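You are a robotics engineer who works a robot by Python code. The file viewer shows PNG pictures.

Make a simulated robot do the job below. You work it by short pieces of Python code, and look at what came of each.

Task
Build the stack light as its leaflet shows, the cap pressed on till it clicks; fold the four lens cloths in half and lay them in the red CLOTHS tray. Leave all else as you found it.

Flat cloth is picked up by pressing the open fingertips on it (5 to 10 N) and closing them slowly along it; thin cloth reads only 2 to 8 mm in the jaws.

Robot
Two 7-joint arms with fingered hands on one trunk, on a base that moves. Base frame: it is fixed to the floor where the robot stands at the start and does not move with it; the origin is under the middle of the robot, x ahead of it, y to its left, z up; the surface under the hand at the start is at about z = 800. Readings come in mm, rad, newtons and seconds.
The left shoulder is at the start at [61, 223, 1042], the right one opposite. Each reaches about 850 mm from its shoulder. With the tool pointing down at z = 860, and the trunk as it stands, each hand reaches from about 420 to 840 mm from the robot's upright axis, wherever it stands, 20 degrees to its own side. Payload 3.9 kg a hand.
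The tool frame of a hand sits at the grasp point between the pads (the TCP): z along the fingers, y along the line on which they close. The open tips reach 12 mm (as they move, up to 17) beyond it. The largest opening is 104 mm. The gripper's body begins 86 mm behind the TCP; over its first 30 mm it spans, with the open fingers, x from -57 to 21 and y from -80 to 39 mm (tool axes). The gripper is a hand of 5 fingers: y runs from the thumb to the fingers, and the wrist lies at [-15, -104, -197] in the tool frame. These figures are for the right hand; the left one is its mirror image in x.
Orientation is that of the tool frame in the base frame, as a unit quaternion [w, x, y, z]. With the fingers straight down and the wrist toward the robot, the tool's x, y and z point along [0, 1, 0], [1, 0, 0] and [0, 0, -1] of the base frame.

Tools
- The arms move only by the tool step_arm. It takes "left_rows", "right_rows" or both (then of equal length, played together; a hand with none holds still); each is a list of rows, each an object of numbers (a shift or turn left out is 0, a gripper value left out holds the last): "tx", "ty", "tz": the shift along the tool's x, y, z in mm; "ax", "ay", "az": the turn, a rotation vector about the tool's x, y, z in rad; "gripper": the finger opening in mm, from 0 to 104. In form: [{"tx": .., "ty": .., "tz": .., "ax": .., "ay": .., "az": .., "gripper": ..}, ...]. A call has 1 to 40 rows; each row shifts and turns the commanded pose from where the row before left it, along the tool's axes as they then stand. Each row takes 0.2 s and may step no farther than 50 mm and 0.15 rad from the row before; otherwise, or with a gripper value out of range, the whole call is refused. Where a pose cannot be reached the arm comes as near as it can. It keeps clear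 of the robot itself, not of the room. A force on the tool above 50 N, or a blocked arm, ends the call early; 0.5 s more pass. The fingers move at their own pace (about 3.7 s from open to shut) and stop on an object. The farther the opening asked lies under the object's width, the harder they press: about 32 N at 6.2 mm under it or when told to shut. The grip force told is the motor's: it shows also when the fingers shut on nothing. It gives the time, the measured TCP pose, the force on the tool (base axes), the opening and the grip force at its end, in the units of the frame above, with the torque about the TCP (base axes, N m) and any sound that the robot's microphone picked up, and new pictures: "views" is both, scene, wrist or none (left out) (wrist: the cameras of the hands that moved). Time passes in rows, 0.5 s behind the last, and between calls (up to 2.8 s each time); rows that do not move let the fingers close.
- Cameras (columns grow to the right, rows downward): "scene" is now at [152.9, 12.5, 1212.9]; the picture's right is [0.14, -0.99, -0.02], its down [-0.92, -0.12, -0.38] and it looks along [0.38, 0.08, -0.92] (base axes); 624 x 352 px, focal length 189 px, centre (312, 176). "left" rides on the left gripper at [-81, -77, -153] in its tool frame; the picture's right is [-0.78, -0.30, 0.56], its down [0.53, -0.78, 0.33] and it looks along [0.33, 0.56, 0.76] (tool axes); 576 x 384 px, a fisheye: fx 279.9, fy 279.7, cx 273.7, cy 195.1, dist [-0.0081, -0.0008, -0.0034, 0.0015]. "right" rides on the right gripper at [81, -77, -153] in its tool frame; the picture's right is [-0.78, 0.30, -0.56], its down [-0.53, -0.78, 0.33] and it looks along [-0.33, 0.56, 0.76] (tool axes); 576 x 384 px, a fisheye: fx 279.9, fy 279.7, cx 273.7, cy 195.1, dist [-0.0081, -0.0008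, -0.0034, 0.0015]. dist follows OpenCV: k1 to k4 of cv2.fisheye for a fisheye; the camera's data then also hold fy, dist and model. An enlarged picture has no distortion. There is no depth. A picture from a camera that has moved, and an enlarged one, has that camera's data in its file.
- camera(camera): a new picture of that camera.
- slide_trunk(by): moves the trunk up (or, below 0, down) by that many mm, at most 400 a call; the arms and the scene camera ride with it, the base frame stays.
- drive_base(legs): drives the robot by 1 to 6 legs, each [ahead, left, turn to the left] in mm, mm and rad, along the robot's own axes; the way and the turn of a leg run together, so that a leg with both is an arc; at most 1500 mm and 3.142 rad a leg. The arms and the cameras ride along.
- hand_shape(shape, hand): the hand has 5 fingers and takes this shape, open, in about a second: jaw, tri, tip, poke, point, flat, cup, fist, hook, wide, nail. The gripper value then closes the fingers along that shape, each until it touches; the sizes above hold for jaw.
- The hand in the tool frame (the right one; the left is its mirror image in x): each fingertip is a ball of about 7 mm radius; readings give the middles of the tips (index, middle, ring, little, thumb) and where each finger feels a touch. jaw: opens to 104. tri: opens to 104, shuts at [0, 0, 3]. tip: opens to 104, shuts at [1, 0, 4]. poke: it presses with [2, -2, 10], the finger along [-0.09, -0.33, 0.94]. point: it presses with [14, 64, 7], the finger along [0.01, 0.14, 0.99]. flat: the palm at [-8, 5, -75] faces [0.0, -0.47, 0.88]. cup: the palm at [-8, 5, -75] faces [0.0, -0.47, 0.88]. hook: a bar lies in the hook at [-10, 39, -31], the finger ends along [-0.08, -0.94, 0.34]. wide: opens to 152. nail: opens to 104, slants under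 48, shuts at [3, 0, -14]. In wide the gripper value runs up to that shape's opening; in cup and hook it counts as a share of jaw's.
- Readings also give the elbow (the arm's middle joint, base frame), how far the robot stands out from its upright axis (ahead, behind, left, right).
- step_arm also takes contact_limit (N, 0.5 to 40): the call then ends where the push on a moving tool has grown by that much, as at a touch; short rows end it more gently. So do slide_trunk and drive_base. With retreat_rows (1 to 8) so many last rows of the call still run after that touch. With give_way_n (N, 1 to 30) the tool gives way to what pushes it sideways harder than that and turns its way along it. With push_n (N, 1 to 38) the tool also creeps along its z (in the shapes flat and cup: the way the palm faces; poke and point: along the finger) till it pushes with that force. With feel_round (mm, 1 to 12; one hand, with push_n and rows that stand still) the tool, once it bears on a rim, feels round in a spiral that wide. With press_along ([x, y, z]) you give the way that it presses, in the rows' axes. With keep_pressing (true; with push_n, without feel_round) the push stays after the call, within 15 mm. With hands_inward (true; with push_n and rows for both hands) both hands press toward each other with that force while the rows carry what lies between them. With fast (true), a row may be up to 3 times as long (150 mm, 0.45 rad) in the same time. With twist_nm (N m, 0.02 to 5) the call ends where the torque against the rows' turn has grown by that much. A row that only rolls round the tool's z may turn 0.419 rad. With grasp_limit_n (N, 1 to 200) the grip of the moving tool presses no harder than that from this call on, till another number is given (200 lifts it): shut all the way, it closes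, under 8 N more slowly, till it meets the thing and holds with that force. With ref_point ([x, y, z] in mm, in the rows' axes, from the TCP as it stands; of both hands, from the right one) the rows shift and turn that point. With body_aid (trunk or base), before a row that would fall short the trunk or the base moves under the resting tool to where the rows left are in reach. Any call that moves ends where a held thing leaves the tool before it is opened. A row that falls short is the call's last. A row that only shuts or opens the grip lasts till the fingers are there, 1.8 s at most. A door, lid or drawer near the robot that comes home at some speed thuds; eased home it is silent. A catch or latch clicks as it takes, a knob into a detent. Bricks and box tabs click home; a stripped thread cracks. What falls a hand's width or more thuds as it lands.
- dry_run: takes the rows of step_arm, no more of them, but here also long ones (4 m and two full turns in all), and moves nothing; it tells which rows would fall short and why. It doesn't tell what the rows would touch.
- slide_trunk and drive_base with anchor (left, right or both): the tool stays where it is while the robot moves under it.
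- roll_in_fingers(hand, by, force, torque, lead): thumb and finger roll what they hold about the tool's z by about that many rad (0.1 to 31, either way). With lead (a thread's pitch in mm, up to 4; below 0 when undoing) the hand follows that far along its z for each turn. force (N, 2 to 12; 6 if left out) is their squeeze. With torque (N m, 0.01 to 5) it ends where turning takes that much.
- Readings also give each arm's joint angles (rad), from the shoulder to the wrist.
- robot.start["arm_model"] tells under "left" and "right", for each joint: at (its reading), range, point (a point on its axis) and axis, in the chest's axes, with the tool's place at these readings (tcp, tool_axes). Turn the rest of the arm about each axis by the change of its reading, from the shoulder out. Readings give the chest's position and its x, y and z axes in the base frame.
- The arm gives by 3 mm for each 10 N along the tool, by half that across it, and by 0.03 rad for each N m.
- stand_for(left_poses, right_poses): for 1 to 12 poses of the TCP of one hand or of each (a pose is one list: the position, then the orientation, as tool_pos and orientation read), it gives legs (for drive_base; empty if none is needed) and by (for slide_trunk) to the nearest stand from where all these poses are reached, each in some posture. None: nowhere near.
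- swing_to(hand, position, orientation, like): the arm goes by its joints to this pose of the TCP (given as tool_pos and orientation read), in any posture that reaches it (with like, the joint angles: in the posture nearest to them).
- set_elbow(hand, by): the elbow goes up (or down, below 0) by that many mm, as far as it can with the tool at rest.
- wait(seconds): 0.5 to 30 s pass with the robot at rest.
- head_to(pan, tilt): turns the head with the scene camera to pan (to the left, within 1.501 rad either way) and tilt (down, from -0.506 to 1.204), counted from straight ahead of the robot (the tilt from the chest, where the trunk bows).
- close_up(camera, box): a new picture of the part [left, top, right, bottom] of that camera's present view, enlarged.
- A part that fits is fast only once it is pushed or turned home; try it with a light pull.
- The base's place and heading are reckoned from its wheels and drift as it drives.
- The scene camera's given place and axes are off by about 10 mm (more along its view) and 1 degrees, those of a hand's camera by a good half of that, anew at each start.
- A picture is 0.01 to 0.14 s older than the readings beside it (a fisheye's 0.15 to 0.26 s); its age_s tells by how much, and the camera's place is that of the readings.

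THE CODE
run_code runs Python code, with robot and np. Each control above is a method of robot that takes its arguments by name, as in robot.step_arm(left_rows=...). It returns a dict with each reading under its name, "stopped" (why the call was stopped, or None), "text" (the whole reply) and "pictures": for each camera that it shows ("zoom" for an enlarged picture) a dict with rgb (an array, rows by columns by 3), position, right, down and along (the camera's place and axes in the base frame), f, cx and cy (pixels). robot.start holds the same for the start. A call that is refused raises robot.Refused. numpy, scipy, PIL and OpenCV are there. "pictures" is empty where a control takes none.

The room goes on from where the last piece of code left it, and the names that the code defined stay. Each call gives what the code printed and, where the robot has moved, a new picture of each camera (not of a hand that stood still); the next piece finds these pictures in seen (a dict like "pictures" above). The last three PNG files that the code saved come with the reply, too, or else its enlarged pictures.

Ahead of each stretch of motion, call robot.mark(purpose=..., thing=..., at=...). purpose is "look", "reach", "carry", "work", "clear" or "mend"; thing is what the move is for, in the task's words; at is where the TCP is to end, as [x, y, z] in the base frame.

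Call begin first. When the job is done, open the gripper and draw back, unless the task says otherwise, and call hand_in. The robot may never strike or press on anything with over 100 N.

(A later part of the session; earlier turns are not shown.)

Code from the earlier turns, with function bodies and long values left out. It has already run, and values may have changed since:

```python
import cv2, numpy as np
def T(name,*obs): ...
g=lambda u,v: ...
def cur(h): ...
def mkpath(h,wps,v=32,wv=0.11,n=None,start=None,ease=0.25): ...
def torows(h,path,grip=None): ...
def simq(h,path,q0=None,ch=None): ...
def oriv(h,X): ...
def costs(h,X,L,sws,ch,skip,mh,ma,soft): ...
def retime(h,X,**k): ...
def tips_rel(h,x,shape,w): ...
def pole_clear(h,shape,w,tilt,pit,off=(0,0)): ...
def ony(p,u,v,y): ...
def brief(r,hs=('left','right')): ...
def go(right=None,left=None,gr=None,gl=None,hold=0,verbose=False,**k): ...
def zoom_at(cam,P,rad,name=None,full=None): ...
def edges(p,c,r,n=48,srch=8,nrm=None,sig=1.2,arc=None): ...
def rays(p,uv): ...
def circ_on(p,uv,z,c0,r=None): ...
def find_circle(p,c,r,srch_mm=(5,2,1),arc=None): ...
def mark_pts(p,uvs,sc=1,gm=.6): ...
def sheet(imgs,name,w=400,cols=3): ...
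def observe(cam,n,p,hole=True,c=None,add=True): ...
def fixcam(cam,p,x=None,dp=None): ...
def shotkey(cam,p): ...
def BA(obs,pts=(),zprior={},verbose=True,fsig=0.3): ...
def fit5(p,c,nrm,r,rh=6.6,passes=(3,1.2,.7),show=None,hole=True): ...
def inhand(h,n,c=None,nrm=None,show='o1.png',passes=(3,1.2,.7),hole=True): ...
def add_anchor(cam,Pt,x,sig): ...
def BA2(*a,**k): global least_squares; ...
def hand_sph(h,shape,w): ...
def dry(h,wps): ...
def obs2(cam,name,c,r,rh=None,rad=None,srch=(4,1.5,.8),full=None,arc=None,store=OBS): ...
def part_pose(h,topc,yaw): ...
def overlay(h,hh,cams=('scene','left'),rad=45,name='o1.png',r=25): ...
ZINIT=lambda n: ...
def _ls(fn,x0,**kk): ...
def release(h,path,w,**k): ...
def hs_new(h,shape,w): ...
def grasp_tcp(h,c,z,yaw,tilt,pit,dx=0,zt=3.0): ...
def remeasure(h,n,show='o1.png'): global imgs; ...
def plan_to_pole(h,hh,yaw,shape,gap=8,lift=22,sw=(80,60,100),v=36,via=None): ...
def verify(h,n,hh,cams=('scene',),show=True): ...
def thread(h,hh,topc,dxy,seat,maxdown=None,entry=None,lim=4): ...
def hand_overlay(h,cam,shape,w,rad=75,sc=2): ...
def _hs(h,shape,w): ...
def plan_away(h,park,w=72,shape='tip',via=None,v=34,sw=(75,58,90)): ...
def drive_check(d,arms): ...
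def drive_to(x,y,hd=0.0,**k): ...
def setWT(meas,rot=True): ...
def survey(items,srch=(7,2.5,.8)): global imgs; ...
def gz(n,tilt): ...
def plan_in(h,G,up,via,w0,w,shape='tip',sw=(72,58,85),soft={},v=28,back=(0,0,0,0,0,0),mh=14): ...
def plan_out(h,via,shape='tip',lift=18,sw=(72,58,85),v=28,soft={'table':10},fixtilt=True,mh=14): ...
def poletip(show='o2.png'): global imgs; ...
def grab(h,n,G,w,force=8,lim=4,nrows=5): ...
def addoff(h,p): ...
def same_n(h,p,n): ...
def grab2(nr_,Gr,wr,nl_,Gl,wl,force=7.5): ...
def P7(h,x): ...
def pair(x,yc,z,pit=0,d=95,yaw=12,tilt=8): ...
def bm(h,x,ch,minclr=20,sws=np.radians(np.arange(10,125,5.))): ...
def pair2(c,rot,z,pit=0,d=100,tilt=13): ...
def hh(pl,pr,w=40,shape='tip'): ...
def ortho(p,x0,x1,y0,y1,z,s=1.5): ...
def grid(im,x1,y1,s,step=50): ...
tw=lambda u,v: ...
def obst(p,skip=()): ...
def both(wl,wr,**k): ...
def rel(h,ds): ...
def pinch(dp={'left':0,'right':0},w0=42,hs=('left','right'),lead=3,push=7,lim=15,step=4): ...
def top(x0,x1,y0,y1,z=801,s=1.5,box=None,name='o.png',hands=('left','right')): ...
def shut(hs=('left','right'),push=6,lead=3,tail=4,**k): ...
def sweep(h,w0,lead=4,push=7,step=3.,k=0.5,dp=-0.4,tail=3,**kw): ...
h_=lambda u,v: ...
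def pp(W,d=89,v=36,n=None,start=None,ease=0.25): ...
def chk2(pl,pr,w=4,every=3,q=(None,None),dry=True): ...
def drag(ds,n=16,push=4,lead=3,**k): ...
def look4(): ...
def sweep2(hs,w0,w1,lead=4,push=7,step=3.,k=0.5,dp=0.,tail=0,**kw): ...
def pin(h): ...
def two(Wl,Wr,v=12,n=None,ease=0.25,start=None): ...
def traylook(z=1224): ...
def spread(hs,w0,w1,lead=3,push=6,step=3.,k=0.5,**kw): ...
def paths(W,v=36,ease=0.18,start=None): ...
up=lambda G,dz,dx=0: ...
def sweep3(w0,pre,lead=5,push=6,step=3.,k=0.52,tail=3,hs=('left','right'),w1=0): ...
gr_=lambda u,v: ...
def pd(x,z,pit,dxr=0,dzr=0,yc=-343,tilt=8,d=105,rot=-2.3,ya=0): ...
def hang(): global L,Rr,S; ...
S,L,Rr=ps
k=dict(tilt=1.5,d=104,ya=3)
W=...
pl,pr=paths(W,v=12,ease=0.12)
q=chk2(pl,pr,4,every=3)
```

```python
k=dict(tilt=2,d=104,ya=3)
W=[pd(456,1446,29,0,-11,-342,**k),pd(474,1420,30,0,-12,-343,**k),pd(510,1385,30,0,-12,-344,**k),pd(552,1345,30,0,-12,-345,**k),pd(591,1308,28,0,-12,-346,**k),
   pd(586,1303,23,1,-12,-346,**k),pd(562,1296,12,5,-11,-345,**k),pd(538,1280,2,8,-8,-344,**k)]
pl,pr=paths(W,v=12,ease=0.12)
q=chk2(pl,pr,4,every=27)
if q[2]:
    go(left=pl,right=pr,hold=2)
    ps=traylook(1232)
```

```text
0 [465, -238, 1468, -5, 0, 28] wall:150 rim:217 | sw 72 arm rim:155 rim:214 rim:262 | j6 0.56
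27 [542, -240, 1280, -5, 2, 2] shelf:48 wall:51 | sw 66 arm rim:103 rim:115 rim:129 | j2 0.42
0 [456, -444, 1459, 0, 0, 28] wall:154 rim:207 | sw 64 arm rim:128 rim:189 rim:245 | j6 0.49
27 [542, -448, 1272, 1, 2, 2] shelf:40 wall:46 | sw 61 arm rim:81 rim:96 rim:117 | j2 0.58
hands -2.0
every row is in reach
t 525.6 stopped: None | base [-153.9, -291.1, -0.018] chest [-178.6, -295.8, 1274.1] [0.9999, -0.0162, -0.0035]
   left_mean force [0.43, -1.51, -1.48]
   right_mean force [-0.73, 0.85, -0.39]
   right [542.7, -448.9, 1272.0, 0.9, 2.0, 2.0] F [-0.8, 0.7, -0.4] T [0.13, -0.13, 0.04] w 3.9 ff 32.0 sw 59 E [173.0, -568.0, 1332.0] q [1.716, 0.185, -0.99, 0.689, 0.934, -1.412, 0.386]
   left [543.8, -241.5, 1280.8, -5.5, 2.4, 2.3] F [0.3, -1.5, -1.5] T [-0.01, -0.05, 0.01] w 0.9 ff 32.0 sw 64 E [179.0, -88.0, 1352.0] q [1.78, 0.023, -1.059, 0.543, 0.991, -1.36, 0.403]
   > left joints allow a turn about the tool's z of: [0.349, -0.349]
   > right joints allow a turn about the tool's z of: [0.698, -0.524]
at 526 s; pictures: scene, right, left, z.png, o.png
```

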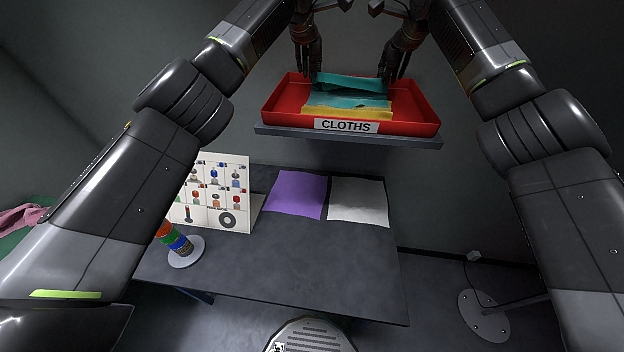

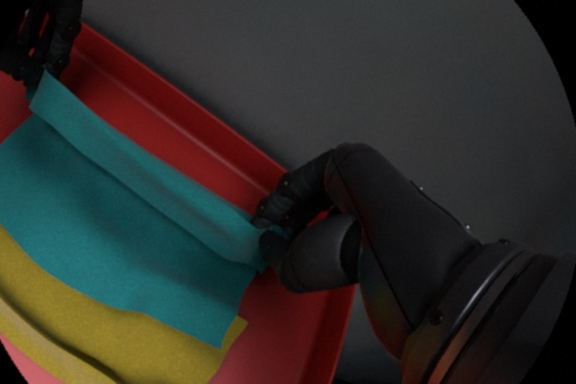

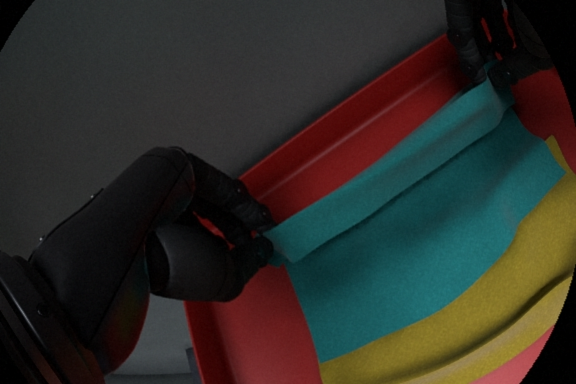

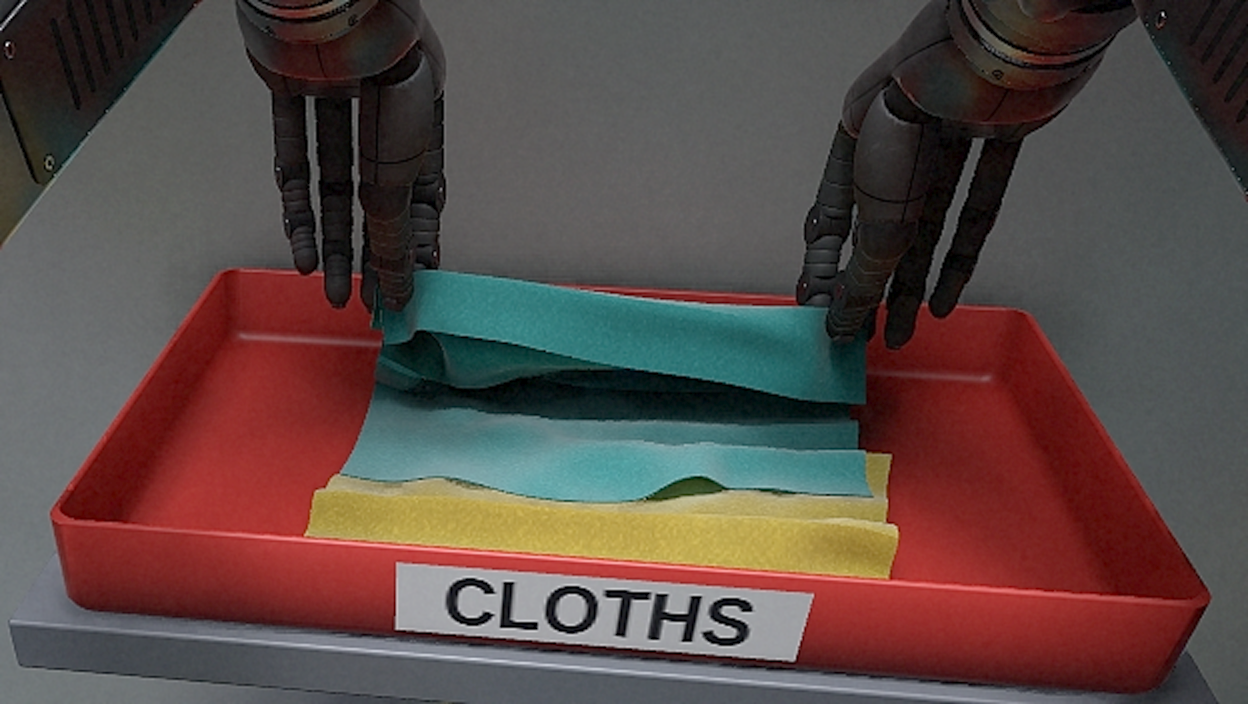

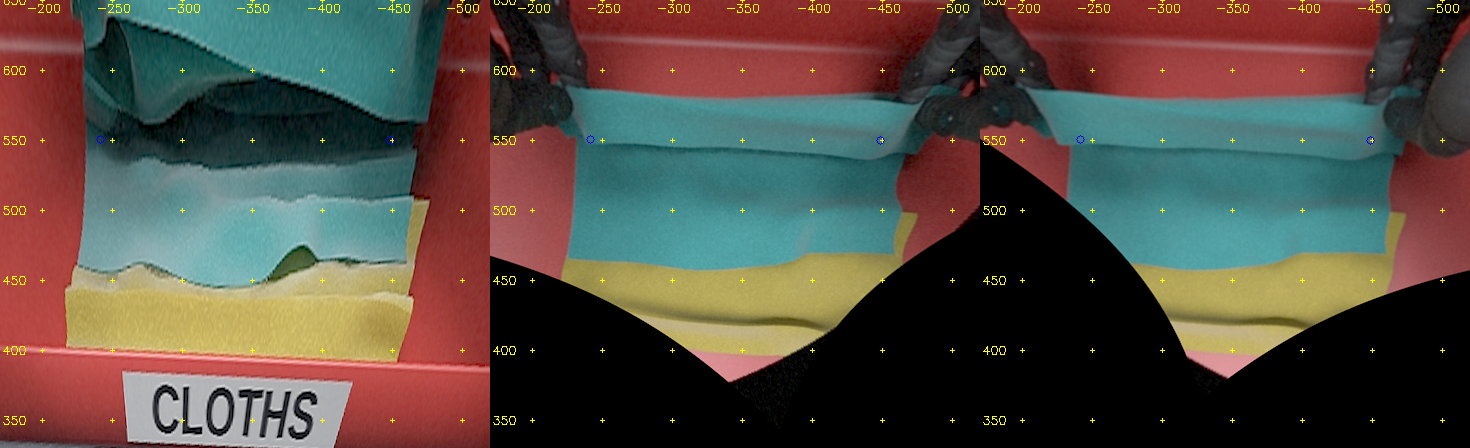

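```python
k=dict(tilt=2.5,d=104,ya=3)
W=[pd(520,1275,-4,6,-2,-343,**k),pd(501,1268,-11,7,4,-342,**k),pd(501,1259,-11,7,4,-341,**k),pd(503,1252,-9,7,3,-341,**k)]
pl,pr=paths(W,v=8,ease=0.2)
q=chk2(pl,pr,4,every=3)
if q[2]:
    go(left=pl,right=pr,hold=2)
    ps=traylook(1236)
```

```text
0 [544, -242, 1281, -5, 2, 2] shelf:48 wall:50 | sw 64 arm rim:101 rim:113 rim:128 | j2 0.42
3 [529, -240, 1277, -5, 2, -2] shelf:44 rim:58 | sw 64 arm rim:106 rim:117 rim:131 | j2 0.40
6 [507, -238, 1270, -5, 2, -10] shelf:36 rim:55 | sw 63 arm rim:123 rim:128 rim:134 | j4 0.26
9 [506, -237, 1254, -5, 2, -10] shelf:20 rim:50 | sw 63 arm rim:98 rim:109 rim:121 | j2 0.40
10 [507, -237, 1252, -5, 2, -9] shelf:18 rim:50 | sw 63 arm rim:93 rim:105 rim:119 | j2 0.42
0 [543, -449, 1272, 1, 2, 2] shelf:40 wall:46 | sw 59 arm rim:79 rim:94 rim:115 | j2 0.58
3 [527, -447, 1273, 1, 2, -2] shelf:40 rim:53 | sw 59 arm rim:86 rim:101 rim:121 | j6 0.53
6 [506, -446, 1272, 1, 2, -10] shelf:38 rim:52 | sw 58 arm rim:103 rim:114 rim:128 | j6 0.42
9 [505, -445, 1257, 1, 2, -10] shelf:23 rim:51 | sw 58 arm rim:86 rim:99 rim:117 | j6 0.42
10 [506, -445, 1255, 1, 2, -9] shelf:21 rim:50 | sw 58 arm rim:81 rim:95 rim:115 | j6 0.43
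hands 2.0
every row is in reach
t 528.1 stopped: None | base [-153.9, -291.1, -0.018] chest [-178.7, -295.8, 1273.4] [0.9999, -0.0162, -0.0034]
   left_mean force [0.3, -3.28, -0.76]
   right_mean force [-0.71, 2.48, -0.38]
   right [505.9, -443.4, 1256.0, 0.7, 2.6, -9.1] F [-0.7, 2.5, -0.4] T [0.06, -0.11, 0.0] w 3.2 ff 32.4 sw 58 E [174.0, -559.0, 1335.0] q [1.723, 0.157, -0.969, 0.646, 0.986, -1.588, 0.377]
   left [507.1, -236.6, 1252.5, -5.3, 2.1, -9.4] F [0.4, -3.1, -0.9] T [0.0, 0.01, -0.01] w 0.9 ff 32.1 sw 74 E [178.0, -86.0, 1357.0] q [1.808, 0.033, -1.229, 0.522, 1.222, -1.491, 0.408]
   > left joints allow a turn about the tool's z of: [0.349, -0.349]
   > right joints allow a turn about the tool's z of: [0.524, -0.524]
at 528 s; pictures: scene, right, left, z.png, o.png
```

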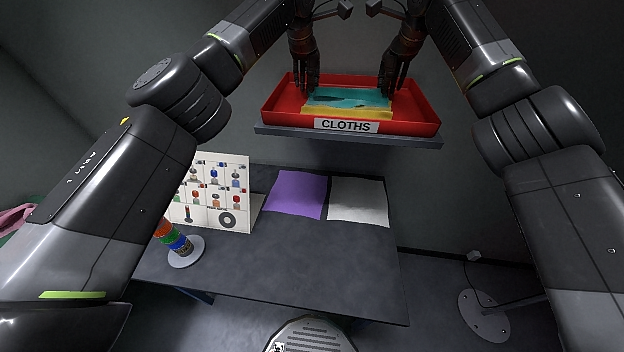

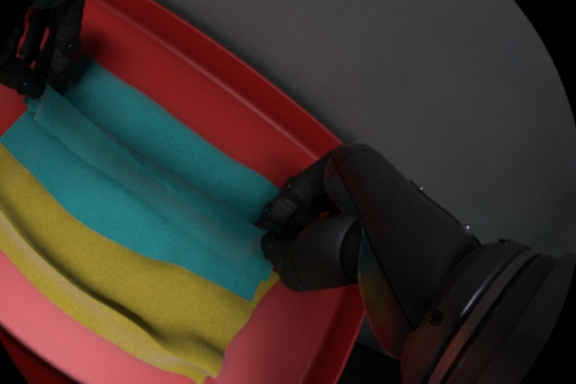

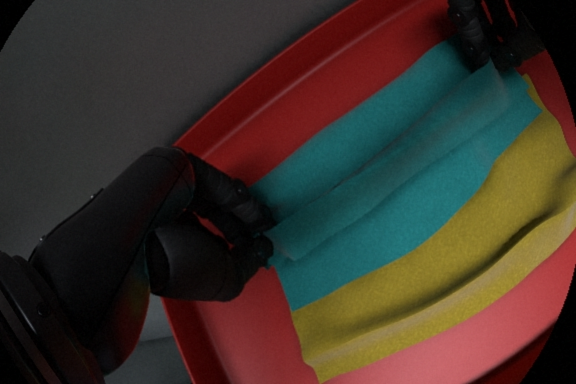

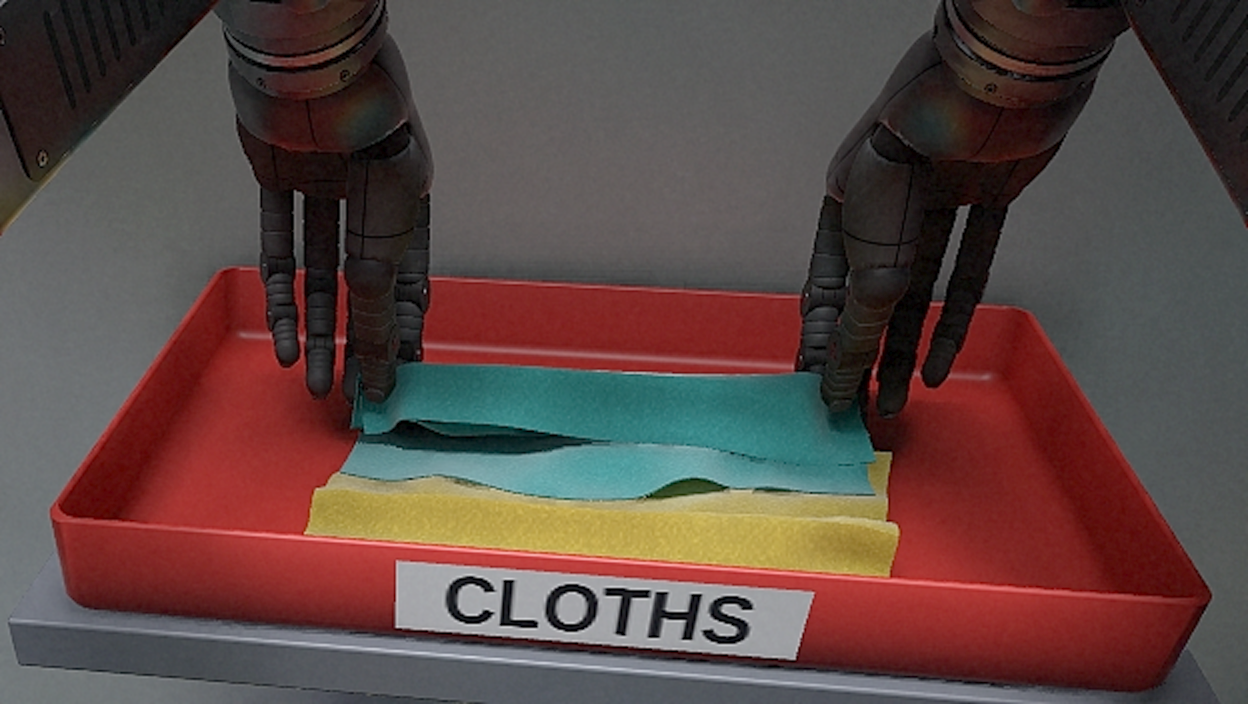

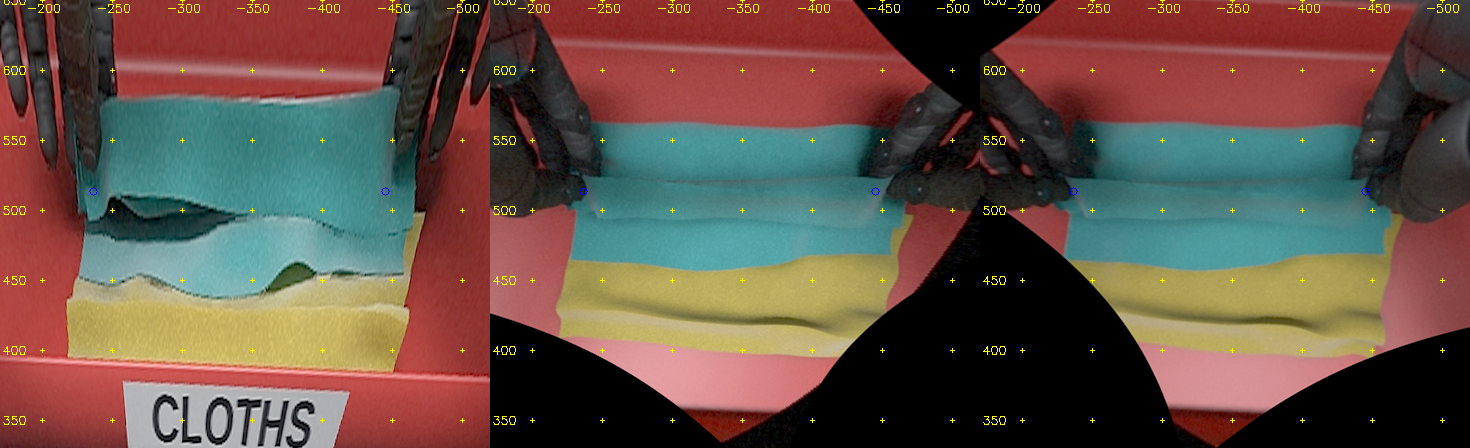

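```python
k=dict(tilt=2.5,d=104,ya=3)
W=[pd(520,1295,3,4,-6,-343,**k),pd(560,1322,18,1,-10,-345,**k),pd(588,1318,27,0,-10,-346,**k),pd(592,1296,28,0,-9,-346,**k),pd(590,1274,28,0,-6,-346,**k)]
pl,pr=paths(W,v=12,ease=0.15)
q=chk2(pl,pr,4,every=2)
```

```text
0 [507, -237, 1252, -5, 2, -9] shelf:18 rim:50 | sw 74 arm rim:100 rim:112 rim:125 | j2 0.43
2 [510, -237, 1265, -5, 2, -6] shelf:31 rim:52 | sw 74 arm rim:102 rim:118 rim:134 | j2 0.46
4 [518, -238, 1285, -5, 2, -1] shelf:53 rim:62 | sw 75 arm rim:106 rim:126 rim:146 | j2 0.51
6 [530, -240, 1302, -5, 2, 6] wall:66 shelf:70 | sw 75 arm rim:107 rim:129 rim:152 | j2 0.54
8 [549, -240, 1317, -5, 2, 13] wall:53 rim:81 | sw 76 arm rim:106 rim:130 rim:153 | j2 0.56
10 [570, -241, 1322, -5, 2, 20] wall:37 rim:69 | sw 77 arm rim:95 rim:119 rim:142 | j2 0.58
12 [592, -242, 1318, -5, 2, 27] wall:22 rim:56 | sw 78 arm rim:79 rim:101 rim:123 | j2 0.59
14 [596, -242, 1296, -5, 2, 28] wall:19 rim:35 | sw 78 arm rim:60 rim:82 rim:104 | j2 0.61
16 [595, -242, 1278, -5, 2, 28] wall:20 rim:22 | sw 79 arm rim:47 rim:69 rim:90 | j2 0.64
17 [594, -242, 1274, -5, 2, 28] rim:20 wall:21 | sw 79 arm rim:45 rim:67 rim:87 | j2 0.64
0 [506, -443, 1256, 1, 3, -9] shelf:22 rim:52 | sw 58 arm rim:82 rim:96 rim:115 | j6 0.43
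2 [508, -444, 1265, 1, 3, -6] shelf:32 rim:53 | sw 58 arm rim:82 rim:98 rim:120 | j6 0.44
4 [515, -446, 1281, 1, 3, 0] shelf:48 rim:58 | sw 58 arm rim:82 rim:101 rim:127 | j6 0.48
6 [525, -447, 1295, 1, 2, 6] shelf:62 rim:66 | sw 59 arm rim:80 rim:101 rim:130 | j6 0.55
8 [543, -448, 1308, 1, 2, 13] wall:54 rim:74 | sw 59 arm rim:77 rim:99 rim:129 | j6 0.65
10 [563, -449, 1312, 1, 2, 20] wall:40 rim:61 | sw 59 arm rim:66 rim:89 rim:118 | j2 0.70
12 [584, -450, 1308, 1, 2, 27] wall:25 rim:47 | sw 60 arm rim:51 rim:72 rim:100 | j2 0.72
14 [588, -450, 1287, 1, 2, 28] wall:22 rim:27 | sw 60 arm rim:35 rim:55 rim:82 | j2 0.73
16 [587, -450, 1271, 1, 2, 28] rim:18 wall:23 | sw 61 arm rim:25 rim:44 rim:69 | j2 0.75
17 [586, -450, 1268, 1, 2, 28] rim:18 wall:24 | sw 61 arm rim:23 rim:43 rim:67 | j2 0.75
hands 1.0
every row is in reach
at 528 s; pictures: scene
```

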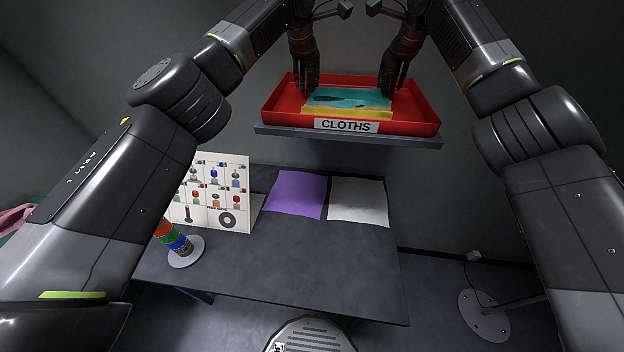

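```python
W=[pd(520,1298,3,4,-6,-343,**k),pd(560,1328,18,1,-10,-345,**k),pd(588,1322,27,0,-10,-346,**k),pd(592,1298,28,0,-9,-346,**k),pd(590,1276,28,0,-6,-346,**k)]
pl,pr=paths(W,v=12,ease=0.15)
robot.mark(purpose='mend',thing='teal lens cloth',at=[590,-346,1273])
go(left=pl,right=pr,hold=2)
ps=traylook(1230)
```

```text
t 532.2 stopped: None | base [-153.9, -291.1, -0.018] chest [-178.7, -295.8, 1273.5] [0.9999, -0.0162, -0.0034]
   left_mean force [0.19, -3.98, -0.67]
   right_mean force [-0.61, 3.7, -0.01]
   right [584.9, -449.9, 1269.6, 0.8, 2.3, 28.0] F [-0.6, 3.5, 0.1] T [0.04, -0.06, 0.02] w 3.2 ff 32.2 sw 63 E [164.0, -626.0, 1273.9] q [1.538, 0.368, -1.047, 1.101, 0.661, -1.042, 0.67]
   left [594.1, -242.7, 1276.0, -5.3, 2.4, 28.2] F [0.1, -4.0, -0.8] T [0.04, -0.04, 0.02] w 0.9 ff 31.7 sw 78 E [182.0, -19.0, 1316.0] q [1.684, 0.241, -1.318, 0.969, 0.792, -0.942, 0.799]
   > left joints allow a turn about the tool's z of: [0.873, -0.873]
   > right joints allow a turn about the tool's z of: [1.222, -1.047]
at 532 s; pictures: scene, right, left, z.png, o.png
```

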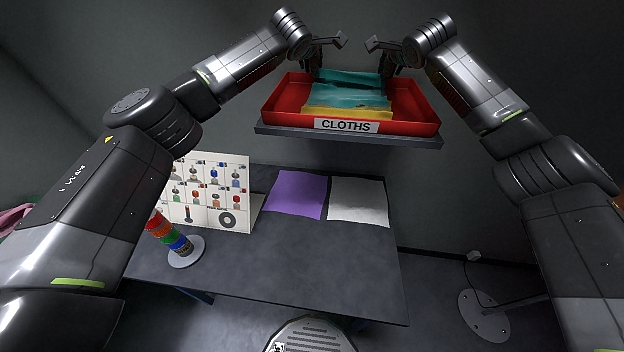

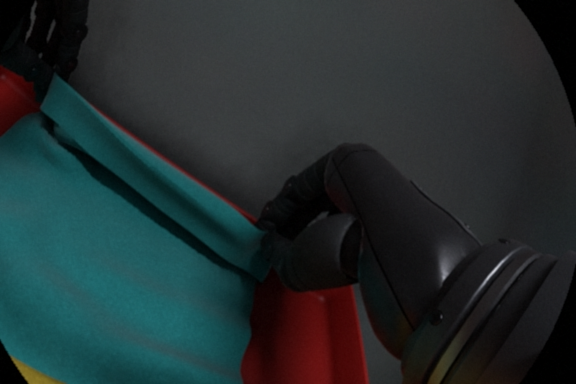

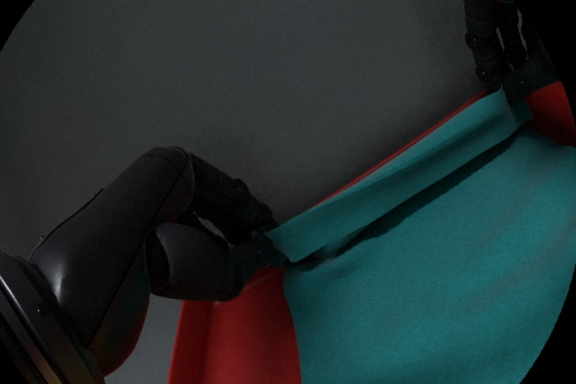

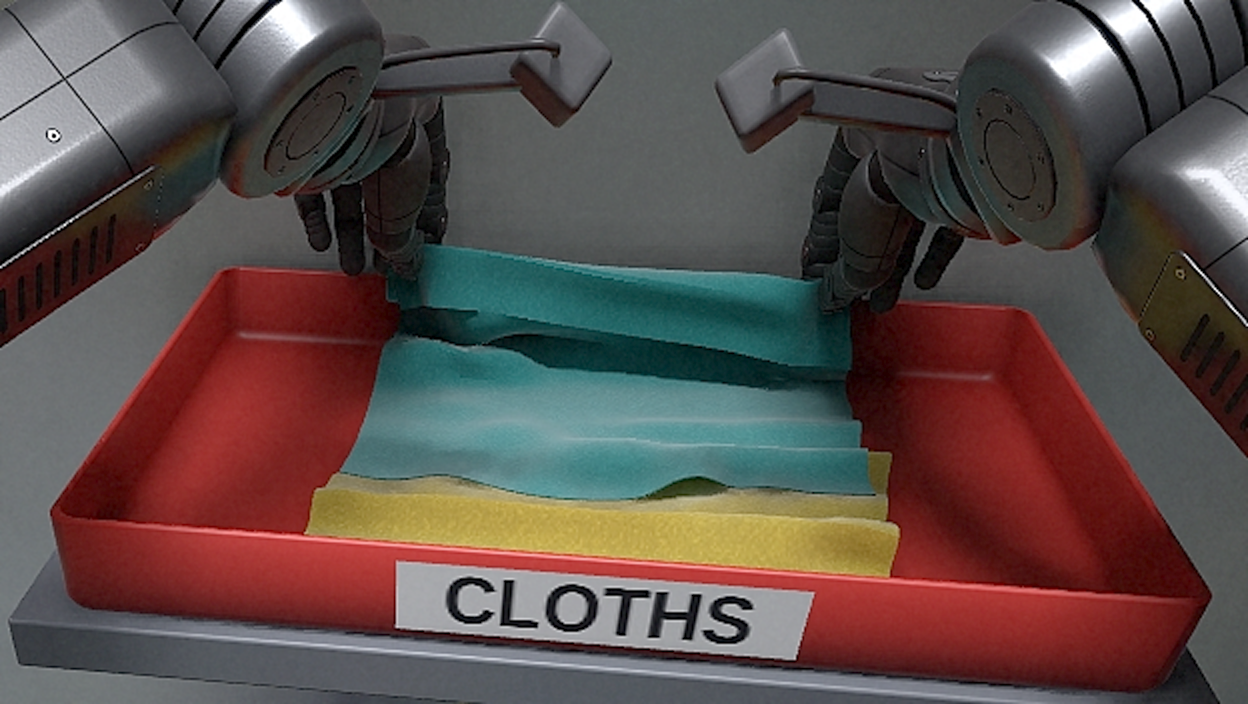

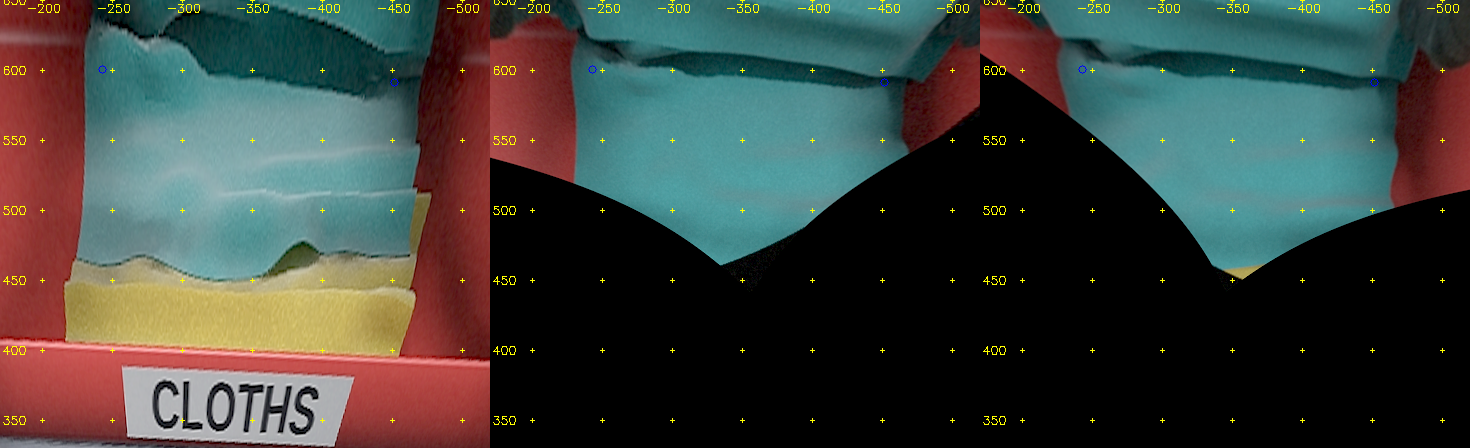

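```python
k=dict(tilt=2.5,d=102.8,ya=3.3)
W=[pd(566,1274,17,3,-3,-345,**k),pd(534,1271,3,6,1,-343,**k),pd(503,1268,-11,6,4,-342,**k),pd(500,1259,-11,6,4,-341,**k),pd(500,1252,-9,6,3,-341,**k)]
pl,pr=paths(W,v=9,ease=0.15)
q=chk2(pl,pr,4,every=4)
robot.mark(purpose='work',thing='teal lens cloth',at=[503,-341,1253])
if q[2]:
    go(left=pl,right=pr,hold=2)
    ps=traylook(1232)
```

```text
0 [594, -243, 1276, -5, 2, 28] wall:21 rim:21 | sw 78 arm rim:45 rim:67 rim:88 | j2 0.64
4 [567, -242, 1274, -6, 2, 16] wall:37 shelf:40 | sw 77 arm rim:70 rim:91 rim:113 | j2 0.59
8 [533, -240, 1271, -6, 2, 1] shelf:38 rim:56 | sw 75 arm rim:97 rim:114 rim:130 | j2 0.48
12 [504, -238, 1261, -6, 2, -11] shelf:27 rim:53 | sw -37 arm rim:121 rim:114 rim:109 | j2 0.00
14 [504, -238, 1252, -6, 2, -9] shelf:18 rim:52 | sw -16 arm rim:98 rim:88 rim:85 | j7 0.00
0 [585, -450, 1270, 1, 2, 28] rim:19 wall:25 | sw 63 arm rim:25 rim:46 rim:71 | j2 0.76
4 [562, -447, 1271, 1, 2, 16] wall:36 shelf:37 | sw 62 arm rim:51 rim:71 rim:97 | j2 0.70
8 [531, -446, 1272, 1, 2, 1] shelf:39 rim:55 | sw 61 arm rim:79 rim:96 rim:119 | j6 0.57
12 [502, -444, 1265, 1, 2, -11] shelf:31 rim:53 | sw 60 arm rim:97 rim:109 rim:125 | j6 0.42
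14 [502, -444, 1255, 1, 2, -9] shelf:21 rim:51 | sw 60 arm rim:79 rim:95 rim:117 | j6 0.43
hands 0.0
every row is in reach
t 535.5 stopped: None | base [-153.9, -291.0, -0.018] chest [-178.9, -296.1, 1273.5] [0.9999, -0.0162, -0.0033]
   left_mean force [0.03, -2.84, -0.65]
   right_mean force [-0.58, 2.32, -0.28]
   right [502.2, -445.0, 1254.5, 1.0, 2.4, -9.0] F [-0.5, 2.5, -0.4] T [0.06, -0.1, 0.01] w 3.0 ff 31.6 sw 59 E [173.0, -567.0, 1331.0] q [1.714, 0.18, -0.983, 0.695, 1.002, -1.595, 0.394]
   left [504.0, -238.1, 1252.8, -5.7, 2.7, -9.0] F [-0.1, -3.2, -0.7] T [0.03, -0.04, 0.01] w 0.9 ff 32.3 sw 74 E [179.0, -76.0, 1354.0] q [1.798, 0.063, -1.223, 0.586, 1.223, -1.492, 0.436]
   > left joints allow a turn about the tool's z of: [0.524, -0.524]
   > right joints allow a turn about the tool's z of: [0.698, -0.524]
at 536 s; pictures: scene, right, left, z.png, o.png
```

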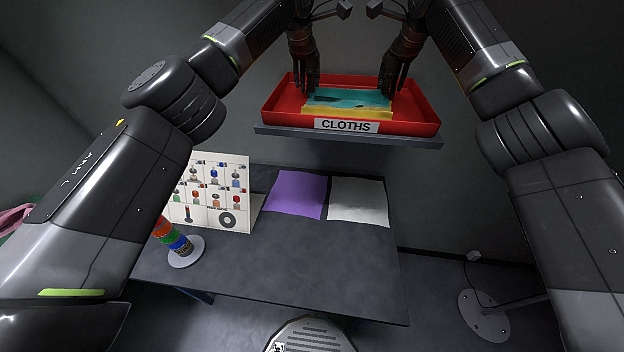

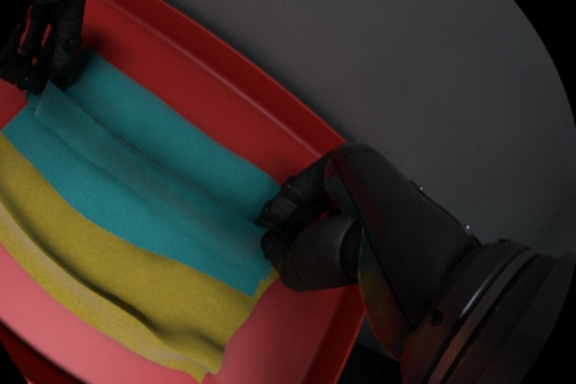

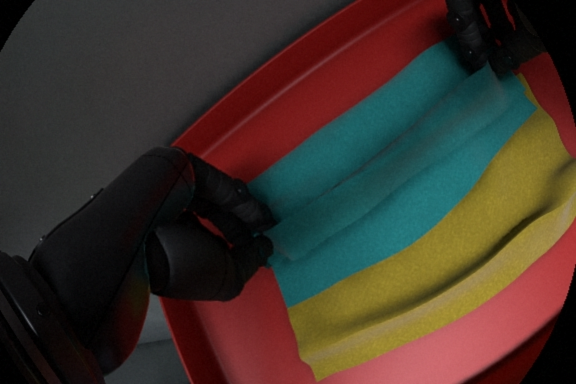

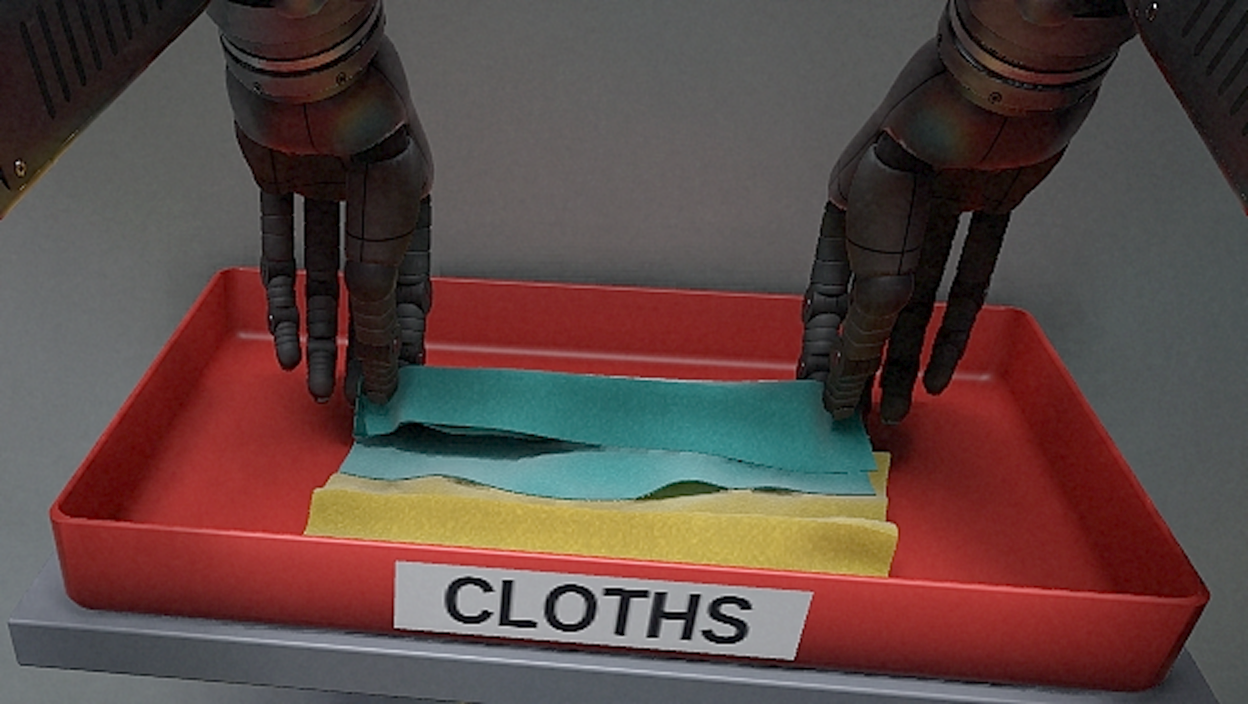

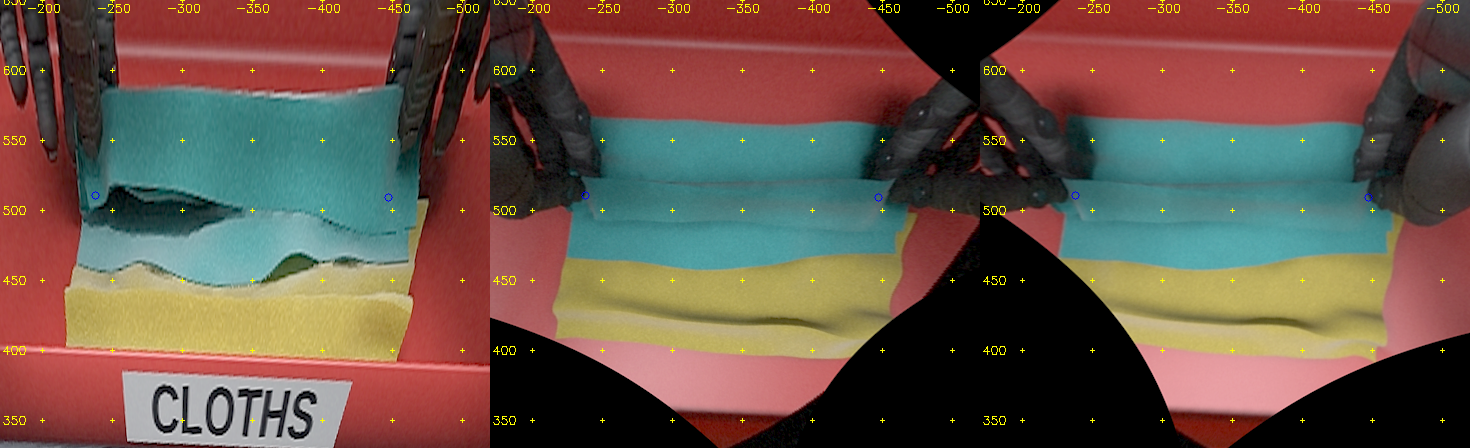

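```python
P={'left':mkpath('left',[[503,-239,1241.5,-5.7,2.5,1.5]],n=4,ease=0.3),'right':mkpath('right',[[502,-444,1241,1.0,2.5,1.5]],n=4,ease=0.3)}
go(left=P['left'],right=P['right'])
wl=[None,None,None,6,10,14,18,22,26,30,33,33]; wr=[None,None,None,6,9,12,15,18,21,24,27,27]
Pl=rel('left',[[-(0 if w is None else w)*0.35,0,0,0,0,0] for w in wl]); Pr=rel('right',[[-(0 if w is None else w)*0.4,0,0,0,0,0] for w in wr])
go(left=Pl,right=Pr,gl=wl,gr=wr,push_n=2)
ps=traylook(1232)
```

```text
t 537.1 stopped: None | base [-153.9, -291.1, -0.018] chest [-178.9, -295.9, 1273.8] [0.9999, -0.0162, -0.0032]
   right [501.6, -444.5, 1241.1, 0.8, 2.4, 1.5] F [-0.3, 1.1, -0.1] T [0.13, -0.09, 0.05] w 3.0 ff 32.6 sw 62 E [166.0, -618.0, 1295.0] q [1.604, 0.342, -1.021, 1.08, 0.953, -1.496, 0.581]
   left [502.6, -238.6, 1240.0, -5.5, 2.5, 1.3] F [0.1, -2.6, -0.8] T [0.09, -0.06, 0.05] w 0.9 ff 32.0 sw 75 E [180.0, -17.0, 1326.0] q [1.714, 0.244, -1.246, 1.012, 1.108, -1.393, 0.67]
   > left joints allow a turn about the tool's z of: [1.047, -1.047]
   > right joints allow a turn about the tool's z of: [1.047, -1.047]
t 539.9 stopped: None | base [-153.9, -291.1, -0.018] chest [-179.1, -295.5, 1273.8] [0.9999, -0.0162, -0.003]
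   right [491.3, -443.7, 1237.7, 0.9, 2.4, 1.5] F [0.9, -0.3, 2.8] T [0.08, -0.03, 0.02] w 27.6 ff 0.1 sw 62 E [164.0, -626.0, 1289.0] q [1.585, 0.368, -1.016, 1.15, 0.951, -1.517, 0.614]
   left [490.8, -238.1, 1239.7, -5.5, 2.5, 1.3] F [0.8, -0.1, -1.0] T [-0.02, 0.02, -0.01] w 31.3 ff 0.1 sw 75 E [179.0, -8.0, 1324.0] q [1.705, 0.274, -1.243, 1.089, 1.105, -1.417, 0.71]
   > left joints allow a turn about the tool's z of: [1.047, -1.047]
   > right joints allow a turn about the tool's z of: [1.222, -1.222]
at 540 s; pictures: scene, right, left, z.png, o.png
```

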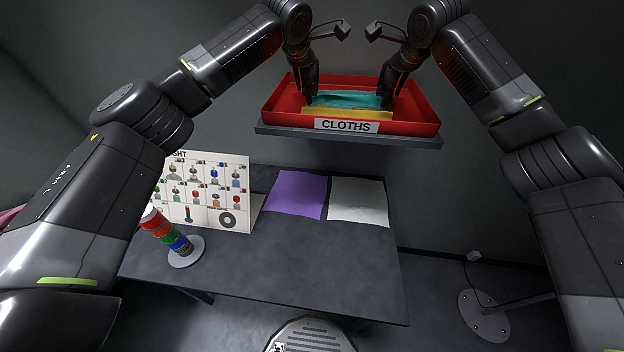

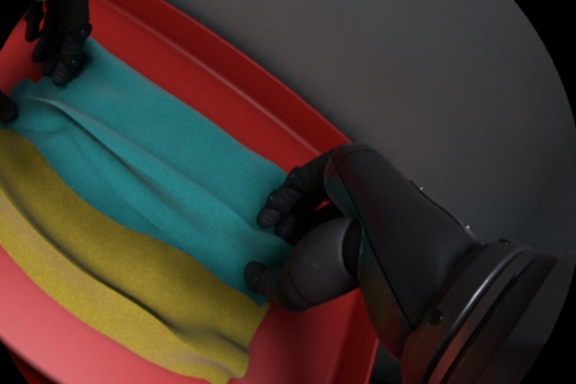

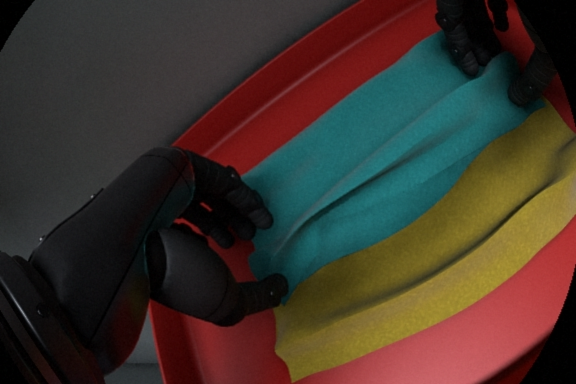

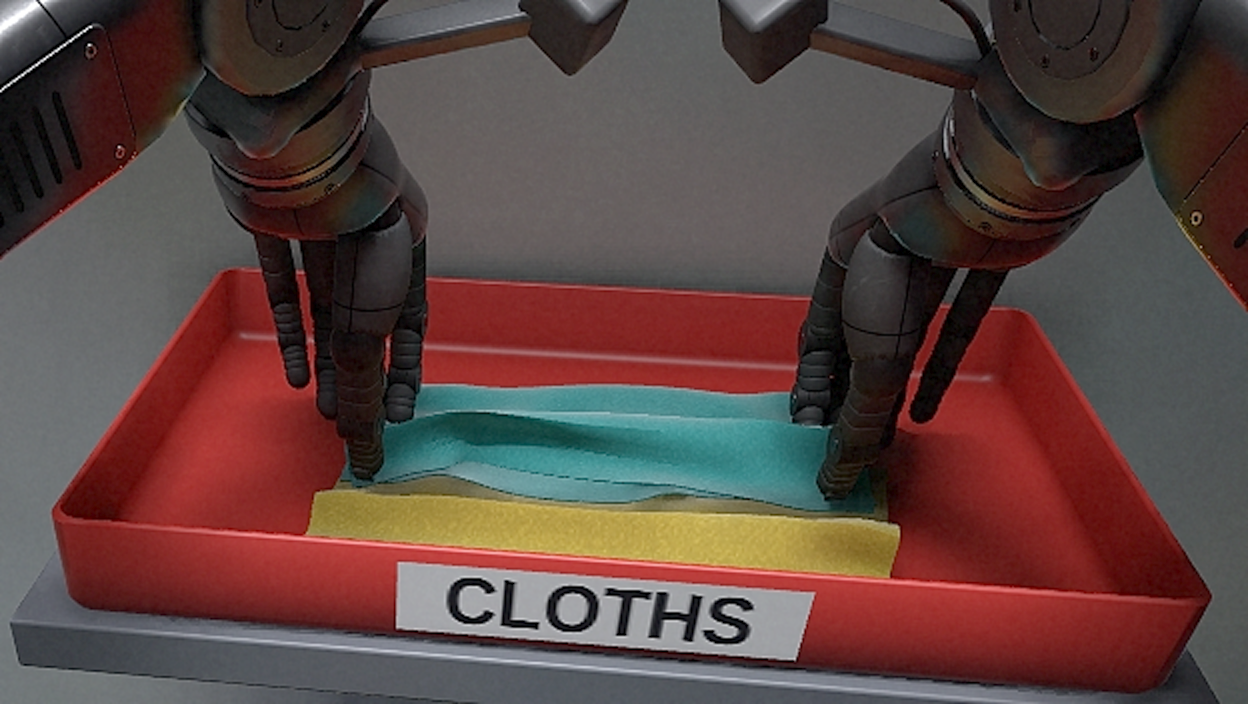

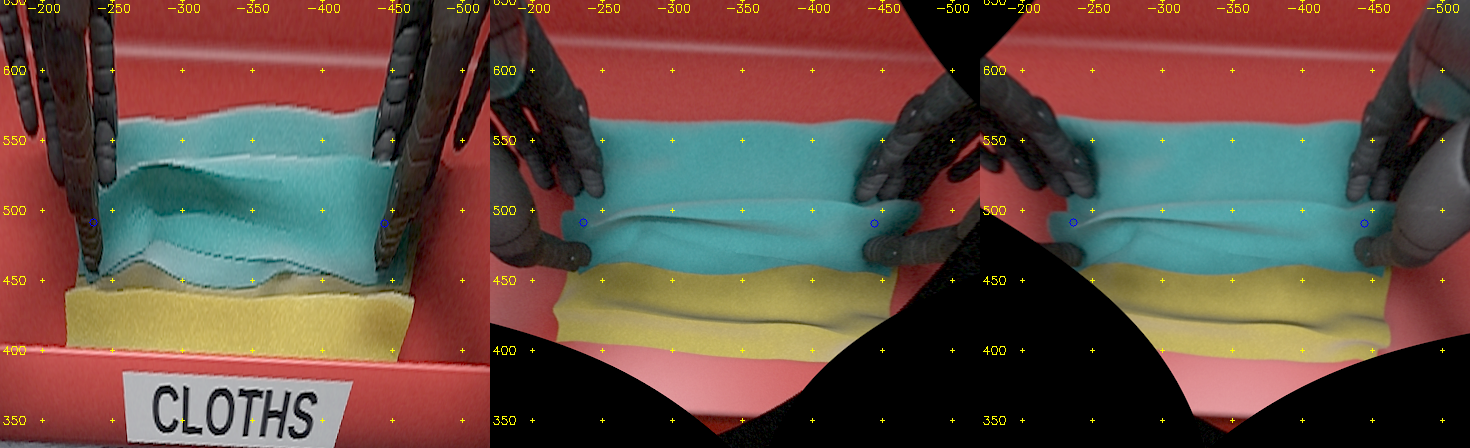

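```python
robot.mark(purpose='clear',thing='teal lens cloth',at=[400,-343,1318])
a={h:cur(h) for h in('left','right')}
Gw={'left':np.array([394,-333,824,-5,3,1.6]),'right':np.array([384,-552,824,-2,3,1.6])}
W=[up(a,14),up(a,48,-12),[420,-344,1322,14,6,-2.3,104,2],[335,-347,1318,22,8,-2.3,105,1],[268,-350,1262,22,8,-2.3,105,1],[252,-368,1135,10,6,-2.5,106,1],[268,-410,985,3,4,-3,108,1],[338,-437,880,2,3,-3.5,110,1.5],Gw]
pl,pr=paths(W,v=34,ease=0.12)
print(len(pl))
q=chk2(pl,pr,50,every=3)
```

```text
28
0 [491, -238, 1240, -5, 3, 1] shelf:7 brk:50 | sw 75 arm rim:69 rim:95 rim:119 | j6 0.59
3 [476, -238, 1292, -5, 3, 1] shelf:59 rim:67 | sw 75 arm rim:103 rim:134 rim:163 | j6 0.51
6 [396, -241, 1321, -4, 7, 18] rim:43 shelf:80 | sw 78 arm rim:138 rim:177 rim:199 | j6 0.51
9 [301, -243, 1299, -3, 8, 22] rim:40 shelf:78 | sw 81 arm base:156 rim:216 rim:238 | j6 0.36
12 [263, -250, 1217, -3, 7, 19] shelf:33 rim:34 | sw 83 arm base:112 base:187 rim:225 | j4 0.19
15 [257, -265, 1118, -4, 6, 9] shelf:36 rim:55 | sw 83 arm base:84 base:147 rim:183 | j4 0.24
18 [266, -291, 1024, -4, 4, 4] shelf:88 rim:112 | sw 82 arm base:82 base:117 shelf:142 | j4 0.40
21 [296, -314, 940, -4, 3, 2] shelf:116 table:128 | sw 82 arm base:99 base:110 shelf:114 | j6 0.62
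24 [357, -329, 864, -5, 3, 2] table:53 shelf:118 | sw 83 arm shelf:125 shelf:123 shelf:96 | j2 0.65
27 [394, -333, 824, -5, 3, 2] table:12 shelf:140 | sw 84 arm shelf:147 shelf:132 shelf:101 | j2 0.56
0 [491, -444, 1238, 1, 2, 1] shelf:5 brk:48 | sw 62 arm rim:51 rim:74 rim:103 | j6 0.50
3 [476, -444, 1290, 1, 2, 2] shelf:57 rim:64 | sw 61 arm rim:82 rim:110 rim:144 | j6 0.41
6 [386, -449, 1321, -1, 7, 18] rim:42 shelf:80 | sw 62 arm rim:121 rim:161 rim:194 | j6 0.37
9 [293, -453, 1299, -1, 8, 22] rim:40 shelf:78 | sw 65 arm shelf:159 rim:210 rim:238 | j6 0.26
12 [254, -460, 1217, -1, 7, 19] shelf:33 rim:35 | sw 68 arm shelf:191 rim:217 rim:225 | j4 0.07
15 [248, -478, 1118, -2, 6, 9] shelf:37 rim:56 | sw 72 arm rim:184 rim:184 rim:184 | j4 0.09
18 [256, -506, 1024, -2, 4, 4] shelf:89 rim:113 | sw 77 arm shelf:148 shelf:148 shelf:148 | j4 0.19
21 [283, -532, 940, -2, 3, 2] shelf:119 table:128 | sw 80 arm shelf:129 shelf:129 shelf:129 | j4 0.41
24 [344, -549, 864, -2, 3, 2] table:53 shelf:121 | sw 80 arm shelf:128 shelf:128 shelf:128 | j4 0.78
27 [384, -552, 824, -2, 3, 2] table:12 shelf:141 | sw 79 arm shelf:148 shelf:148 shelf:137 | j4 1.04
hands 4.0
every row is in reach
at 540 s; pictures: scene
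```

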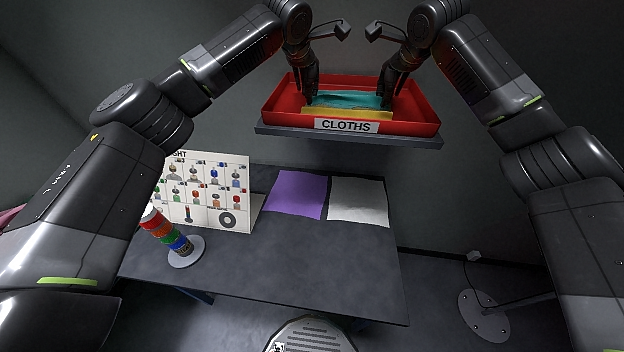

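```python
pl,pr=paths([up(a,14),up(a,48,-8),[445,-343,1316,10,5,-2.3,104,2.5]],v=22,ease=0.25)
go(left=pl,right=pr)
ps=traylook(1230)
```

```text
t 541.7 stopped: None | base [-153.9, -291.1, -0.018] chest [-179.6, -295.6, 1273.7] [0.9999, -0.0162, -0.0027]
   right [440.1, -446.6, 1313.5, -0.1, 5.3, 10.2] F [-0.7, -0.3, -0.3] T [0.08, -0.12, 0.02] w 26.0 ff 0.1 sw 60 E [148.0, -662.0, 1301.0] q [1.621, 0.485, -0.923, 1.459, 0.944, -1.616, 0.761]
   left [448.8, -238.7, 1316.2, -4.6, 5.2, 10.4] F [0.4, -0.5, -1.1] T [0.02, -0.05, 0.02] w 31.3 ff 0.1 sw 74 E [166.0, 27.0, 1344.0] q [1.772, 0.382, -1.168, 1.37, 1.058, -1.485, 0.874]
   > left joints allow a turn about the tool's z of: [1.571, -1.396]
   > right joints allow a turn about the tool's z of: [1.745, -1.745]
at 542 s; pictures: scene, right, left, z.png, o.png
```

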